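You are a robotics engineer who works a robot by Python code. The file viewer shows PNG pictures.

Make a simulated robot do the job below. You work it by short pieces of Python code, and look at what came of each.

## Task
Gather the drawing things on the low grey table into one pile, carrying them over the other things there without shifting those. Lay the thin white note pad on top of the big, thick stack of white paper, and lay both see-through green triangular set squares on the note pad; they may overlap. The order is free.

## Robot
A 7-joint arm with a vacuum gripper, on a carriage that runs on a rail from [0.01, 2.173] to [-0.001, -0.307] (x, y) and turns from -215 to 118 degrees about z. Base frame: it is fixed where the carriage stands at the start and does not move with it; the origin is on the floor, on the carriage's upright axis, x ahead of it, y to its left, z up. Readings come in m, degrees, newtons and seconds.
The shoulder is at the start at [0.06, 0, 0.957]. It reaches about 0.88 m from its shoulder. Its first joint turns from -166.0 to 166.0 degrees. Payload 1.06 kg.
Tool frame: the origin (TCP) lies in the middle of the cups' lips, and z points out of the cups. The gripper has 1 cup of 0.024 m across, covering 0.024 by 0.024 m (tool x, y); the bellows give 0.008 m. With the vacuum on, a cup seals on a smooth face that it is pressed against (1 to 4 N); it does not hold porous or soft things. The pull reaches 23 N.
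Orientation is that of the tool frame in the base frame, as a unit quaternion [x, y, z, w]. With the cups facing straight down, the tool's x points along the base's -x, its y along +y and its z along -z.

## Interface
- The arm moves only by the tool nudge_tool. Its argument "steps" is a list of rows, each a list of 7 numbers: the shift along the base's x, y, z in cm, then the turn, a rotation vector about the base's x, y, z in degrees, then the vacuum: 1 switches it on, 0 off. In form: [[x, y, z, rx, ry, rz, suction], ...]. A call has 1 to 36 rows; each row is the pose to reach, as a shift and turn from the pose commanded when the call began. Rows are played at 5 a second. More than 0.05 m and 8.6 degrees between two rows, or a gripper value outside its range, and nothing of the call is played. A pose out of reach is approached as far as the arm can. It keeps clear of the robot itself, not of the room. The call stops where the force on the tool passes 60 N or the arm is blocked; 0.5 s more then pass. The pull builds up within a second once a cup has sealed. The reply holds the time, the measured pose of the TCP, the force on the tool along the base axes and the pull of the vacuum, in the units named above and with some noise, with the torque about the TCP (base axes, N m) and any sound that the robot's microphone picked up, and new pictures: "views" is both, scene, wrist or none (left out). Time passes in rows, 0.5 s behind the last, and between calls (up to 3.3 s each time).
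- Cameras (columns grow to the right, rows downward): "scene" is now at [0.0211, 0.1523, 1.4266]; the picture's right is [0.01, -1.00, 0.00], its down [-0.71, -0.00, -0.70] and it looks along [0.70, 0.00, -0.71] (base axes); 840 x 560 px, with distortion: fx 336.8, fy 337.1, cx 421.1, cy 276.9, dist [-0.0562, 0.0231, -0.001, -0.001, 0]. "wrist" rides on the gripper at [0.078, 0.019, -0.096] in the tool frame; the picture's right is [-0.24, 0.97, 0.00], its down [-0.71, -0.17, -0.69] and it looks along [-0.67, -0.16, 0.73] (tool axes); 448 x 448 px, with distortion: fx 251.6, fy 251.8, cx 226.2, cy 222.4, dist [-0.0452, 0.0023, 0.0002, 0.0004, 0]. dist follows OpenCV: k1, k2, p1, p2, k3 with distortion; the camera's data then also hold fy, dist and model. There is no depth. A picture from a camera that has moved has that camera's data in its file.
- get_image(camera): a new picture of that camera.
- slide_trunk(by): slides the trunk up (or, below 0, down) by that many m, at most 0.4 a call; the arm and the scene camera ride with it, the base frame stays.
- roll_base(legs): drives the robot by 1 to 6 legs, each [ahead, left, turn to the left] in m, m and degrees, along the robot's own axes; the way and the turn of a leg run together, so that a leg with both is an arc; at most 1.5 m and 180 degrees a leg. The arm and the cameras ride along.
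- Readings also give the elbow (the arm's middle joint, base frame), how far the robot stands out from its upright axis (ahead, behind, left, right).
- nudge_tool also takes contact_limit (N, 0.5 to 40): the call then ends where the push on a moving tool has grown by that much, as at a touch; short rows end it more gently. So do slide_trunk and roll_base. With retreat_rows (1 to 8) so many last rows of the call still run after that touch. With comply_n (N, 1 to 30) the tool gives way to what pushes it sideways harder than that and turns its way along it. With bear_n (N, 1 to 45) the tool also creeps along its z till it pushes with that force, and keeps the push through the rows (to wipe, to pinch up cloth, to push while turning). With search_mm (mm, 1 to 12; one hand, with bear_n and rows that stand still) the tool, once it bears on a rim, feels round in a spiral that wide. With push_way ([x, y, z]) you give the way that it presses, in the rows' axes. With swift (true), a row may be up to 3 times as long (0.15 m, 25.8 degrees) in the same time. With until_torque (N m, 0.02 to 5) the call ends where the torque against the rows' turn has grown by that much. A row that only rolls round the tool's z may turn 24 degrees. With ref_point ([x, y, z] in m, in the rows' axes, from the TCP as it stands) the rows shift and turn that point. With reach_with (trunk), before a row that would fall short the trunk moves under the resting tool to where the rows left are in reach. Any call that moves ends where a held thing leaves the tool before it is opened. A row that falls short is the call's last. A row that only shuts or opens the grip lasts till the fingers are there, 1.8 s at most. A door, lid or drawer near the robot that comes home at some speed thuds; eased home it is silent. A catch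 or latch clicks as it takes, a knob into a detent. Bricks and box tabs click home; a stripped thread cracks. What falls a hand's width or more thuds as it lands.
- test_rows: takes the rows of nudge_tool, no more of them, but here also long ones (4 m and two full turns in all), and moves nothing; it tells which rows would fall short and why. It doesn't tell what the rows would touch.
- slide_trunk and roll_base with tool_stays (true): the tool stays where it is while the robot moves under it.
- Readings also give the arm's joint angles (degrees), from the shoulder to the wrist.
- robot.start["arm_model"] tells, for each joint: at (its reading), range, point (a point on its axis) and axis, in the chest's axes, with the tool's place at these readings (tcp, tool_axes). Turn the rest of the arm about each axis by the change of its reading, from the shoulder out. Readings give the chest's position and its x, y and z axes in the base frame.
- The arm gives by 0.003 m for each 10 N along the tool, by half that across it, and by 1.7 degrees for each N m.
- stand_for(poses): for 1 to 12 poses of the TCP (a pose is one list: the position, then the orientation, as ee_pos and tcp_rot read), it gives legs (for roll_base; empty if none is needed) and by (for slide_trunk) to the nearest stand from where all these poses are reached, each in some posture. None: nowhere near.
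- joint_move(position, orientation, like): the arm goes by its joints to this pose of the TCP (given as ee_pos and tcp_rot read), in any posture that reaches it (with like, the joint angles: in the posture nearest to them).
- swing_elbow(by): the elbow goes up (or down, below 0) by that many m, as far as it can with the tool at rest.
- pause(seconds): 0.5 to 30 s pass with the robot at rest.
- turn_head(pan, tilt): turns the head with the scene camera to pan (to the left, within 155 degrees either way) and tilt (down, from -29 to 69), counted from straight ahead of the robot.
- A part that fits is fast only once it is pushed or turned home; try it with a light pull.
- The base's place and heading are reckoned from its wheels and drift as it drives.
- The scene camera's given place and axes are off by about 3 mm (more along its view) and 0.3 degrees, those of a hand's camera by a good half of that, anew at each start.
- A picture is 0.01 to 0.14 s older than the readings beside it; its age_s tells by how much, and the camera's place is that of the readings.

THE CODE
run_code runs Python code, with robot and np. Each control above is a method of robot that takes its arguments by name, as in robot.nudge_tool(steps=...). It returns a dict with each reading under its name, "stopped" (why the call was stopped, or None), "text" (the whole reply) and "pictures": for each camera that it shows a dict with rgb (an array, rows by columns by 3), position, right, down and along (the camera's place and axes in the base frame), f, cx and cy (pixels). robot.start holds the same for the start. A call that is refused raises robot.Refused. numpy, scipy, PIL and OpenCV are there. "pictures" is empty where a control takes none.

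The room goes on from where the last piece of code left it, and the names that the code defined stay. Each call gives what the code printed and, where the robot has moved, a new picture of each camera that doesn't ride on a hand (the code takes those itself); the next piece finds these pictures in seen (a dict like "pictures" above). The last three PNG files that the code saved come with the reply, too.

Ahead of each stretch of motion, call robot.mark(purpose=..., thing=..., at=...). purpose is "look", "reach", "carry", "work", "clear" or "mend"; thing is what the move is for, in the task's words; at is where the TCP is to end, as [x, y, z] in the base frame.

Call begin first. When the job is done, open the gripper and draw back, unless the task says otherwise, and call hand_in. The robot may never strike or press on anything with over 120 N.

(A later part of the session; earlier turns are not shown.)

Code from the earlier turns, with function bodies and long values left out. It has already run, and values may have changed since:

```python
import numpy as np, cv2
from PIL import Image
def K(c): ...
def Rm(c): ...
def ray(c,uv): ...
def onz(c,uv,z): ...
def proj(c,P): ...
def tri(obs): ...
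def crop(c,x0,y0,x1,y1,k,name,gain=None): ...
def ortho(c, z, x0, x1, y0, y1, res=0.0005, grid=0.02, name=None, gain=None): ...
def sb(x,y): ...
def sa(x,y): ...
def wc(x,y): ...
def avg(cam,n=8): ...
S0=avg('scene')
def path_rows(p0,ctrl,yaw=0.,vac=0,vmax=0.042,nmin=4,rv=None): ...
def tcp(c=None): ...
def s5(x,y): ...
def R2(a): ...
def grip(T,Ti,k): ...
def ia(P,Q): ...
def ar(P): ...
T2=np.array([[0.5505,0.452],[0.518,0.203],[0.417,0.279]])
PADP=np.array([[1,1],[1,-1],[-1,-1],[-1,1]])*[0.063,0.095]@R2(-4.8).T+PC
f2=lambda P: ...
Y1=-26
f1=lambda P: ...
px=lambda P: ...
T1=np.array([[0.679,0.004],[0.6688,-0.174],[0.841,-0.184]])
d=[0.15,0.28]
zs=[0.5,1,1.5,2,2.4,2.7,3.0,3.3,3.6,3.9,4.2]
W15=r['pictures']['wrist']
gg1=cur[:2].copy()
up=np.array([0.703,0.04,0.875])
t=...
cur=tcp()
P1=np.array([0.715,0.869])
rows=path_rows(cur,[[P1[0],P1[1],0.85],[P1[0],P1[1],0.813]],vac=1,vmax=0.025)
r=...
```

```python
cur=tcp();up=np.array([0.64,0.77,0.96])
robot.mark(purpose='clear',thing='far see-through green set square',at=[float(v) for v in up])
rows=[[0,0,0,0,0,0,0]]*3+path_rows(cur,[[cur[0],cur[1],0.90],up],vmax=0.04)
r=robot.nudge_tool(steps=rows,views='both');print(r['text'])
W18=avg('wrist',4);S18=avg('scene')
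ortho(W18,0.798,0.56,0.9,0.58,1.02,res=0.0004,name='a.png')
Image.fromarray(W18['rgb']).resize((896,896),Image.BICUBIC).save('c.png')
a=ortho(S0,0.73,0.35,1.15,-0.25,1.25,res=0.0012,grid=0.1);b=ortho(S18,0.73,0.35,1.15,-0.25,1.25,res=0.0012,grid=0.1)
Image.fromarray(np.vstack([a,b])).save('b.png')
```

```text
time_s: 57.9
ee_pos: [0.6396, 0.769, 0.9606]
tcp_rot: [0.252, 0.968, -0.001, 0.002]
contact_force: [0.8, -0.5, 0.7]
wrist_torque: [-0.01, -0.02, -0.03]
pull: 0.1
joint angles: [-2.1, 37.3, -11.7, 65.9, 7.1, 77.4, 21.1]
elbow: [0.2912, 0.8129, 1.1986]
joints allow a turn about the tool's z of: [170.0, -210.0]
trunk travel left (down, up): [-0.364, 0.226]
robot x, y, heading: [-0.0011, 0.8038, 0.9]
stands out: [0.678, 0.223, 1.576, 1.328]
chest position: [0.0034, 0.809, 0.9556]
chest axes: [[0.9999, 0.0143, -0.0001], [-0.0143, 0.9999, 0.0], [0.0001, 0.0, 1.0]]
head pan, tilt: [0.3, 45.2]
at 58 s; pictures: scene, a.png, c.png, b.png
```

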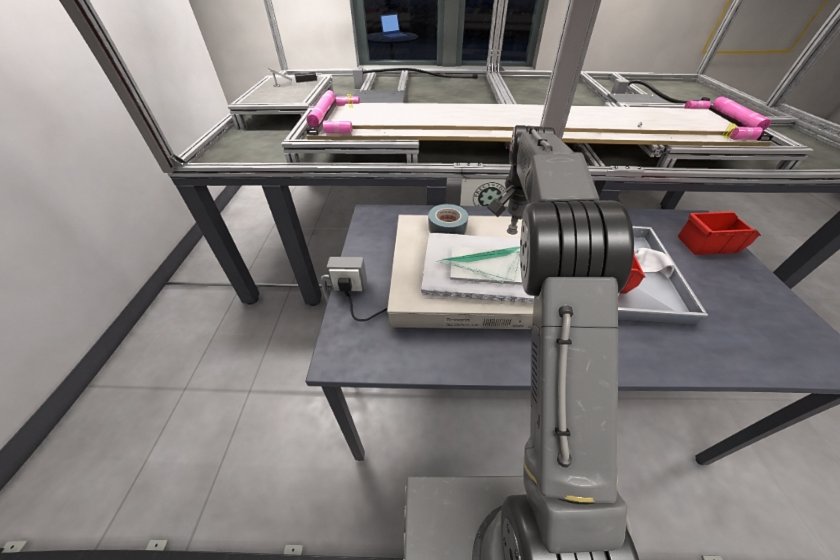

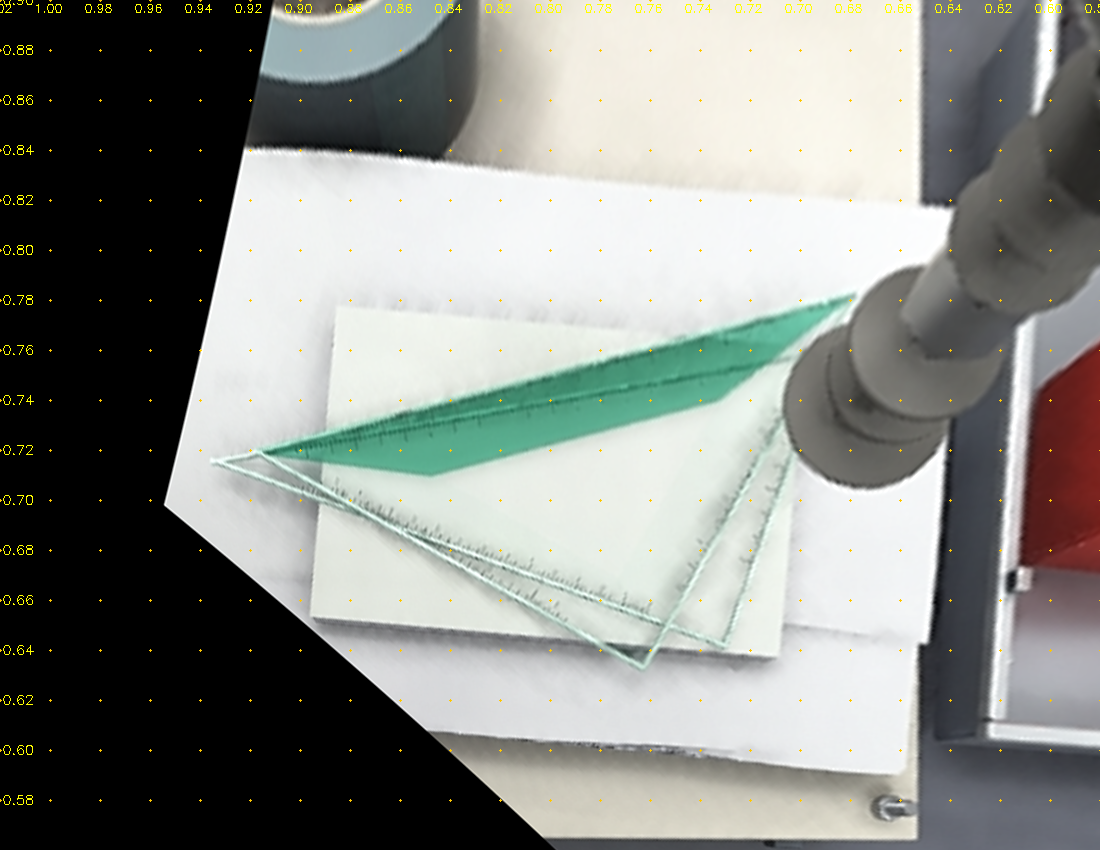

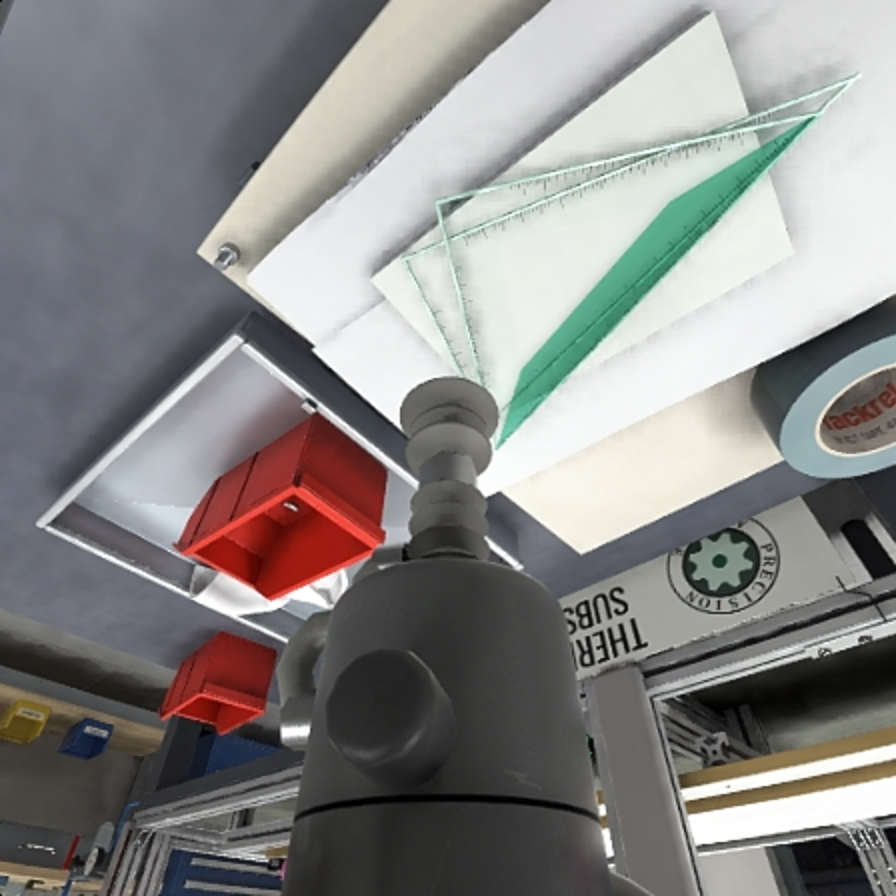

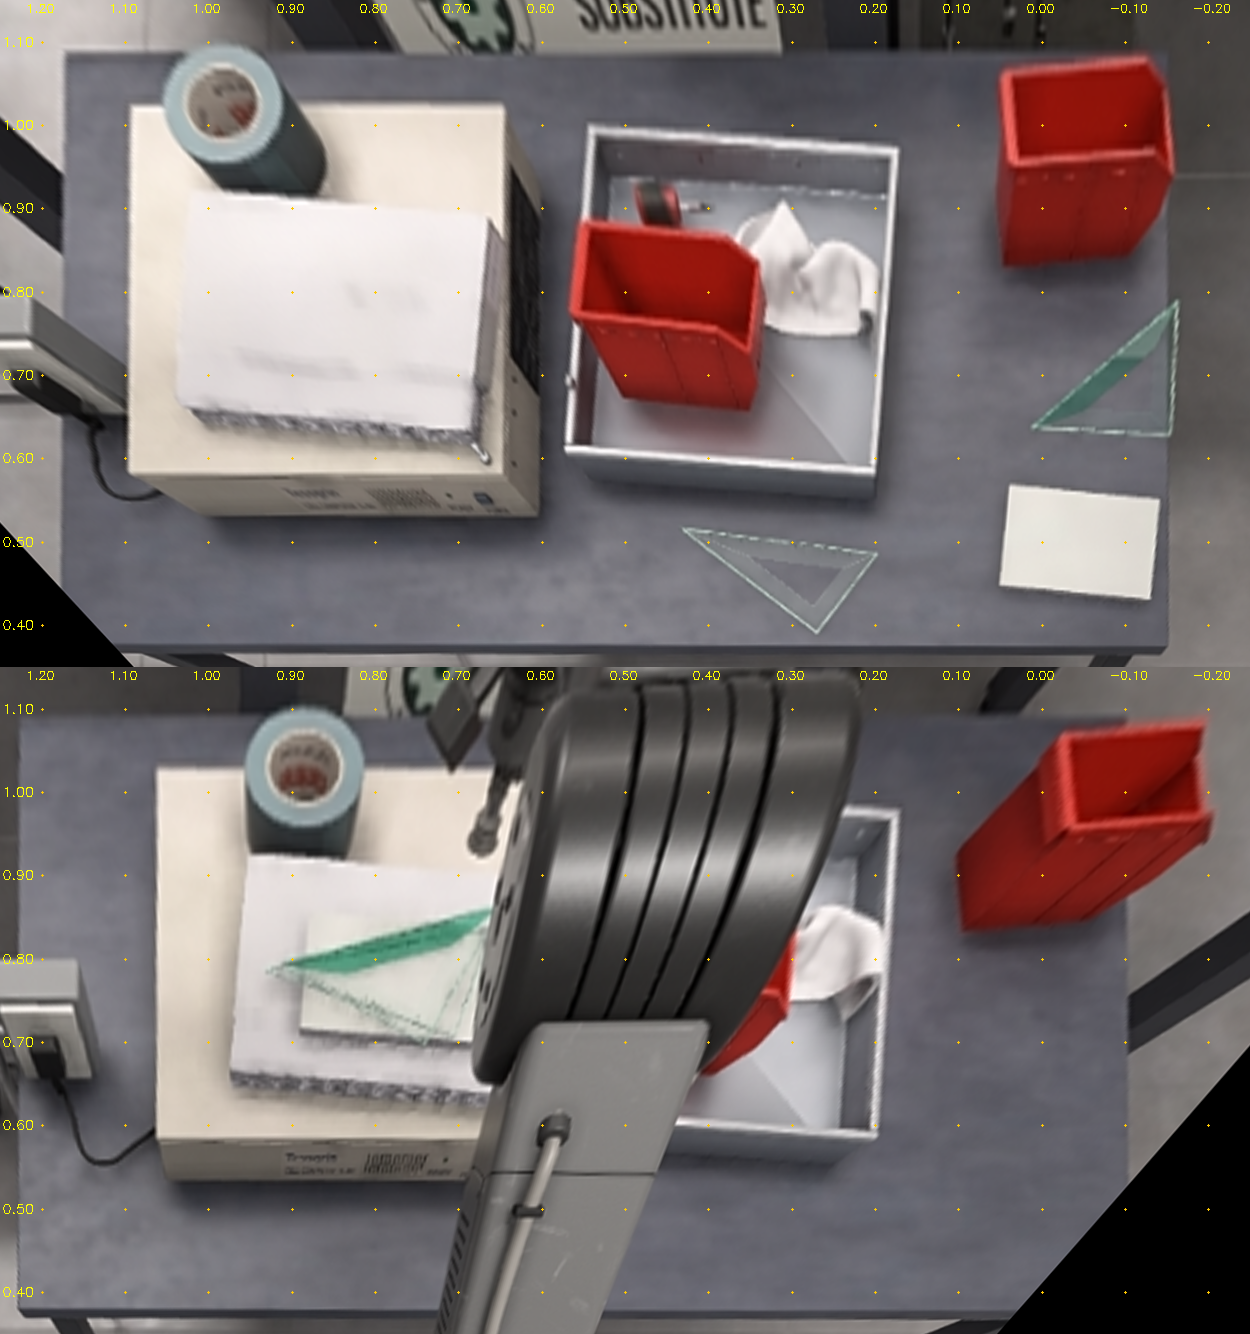

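Request:
hand_in()

```text
Handed in.
```

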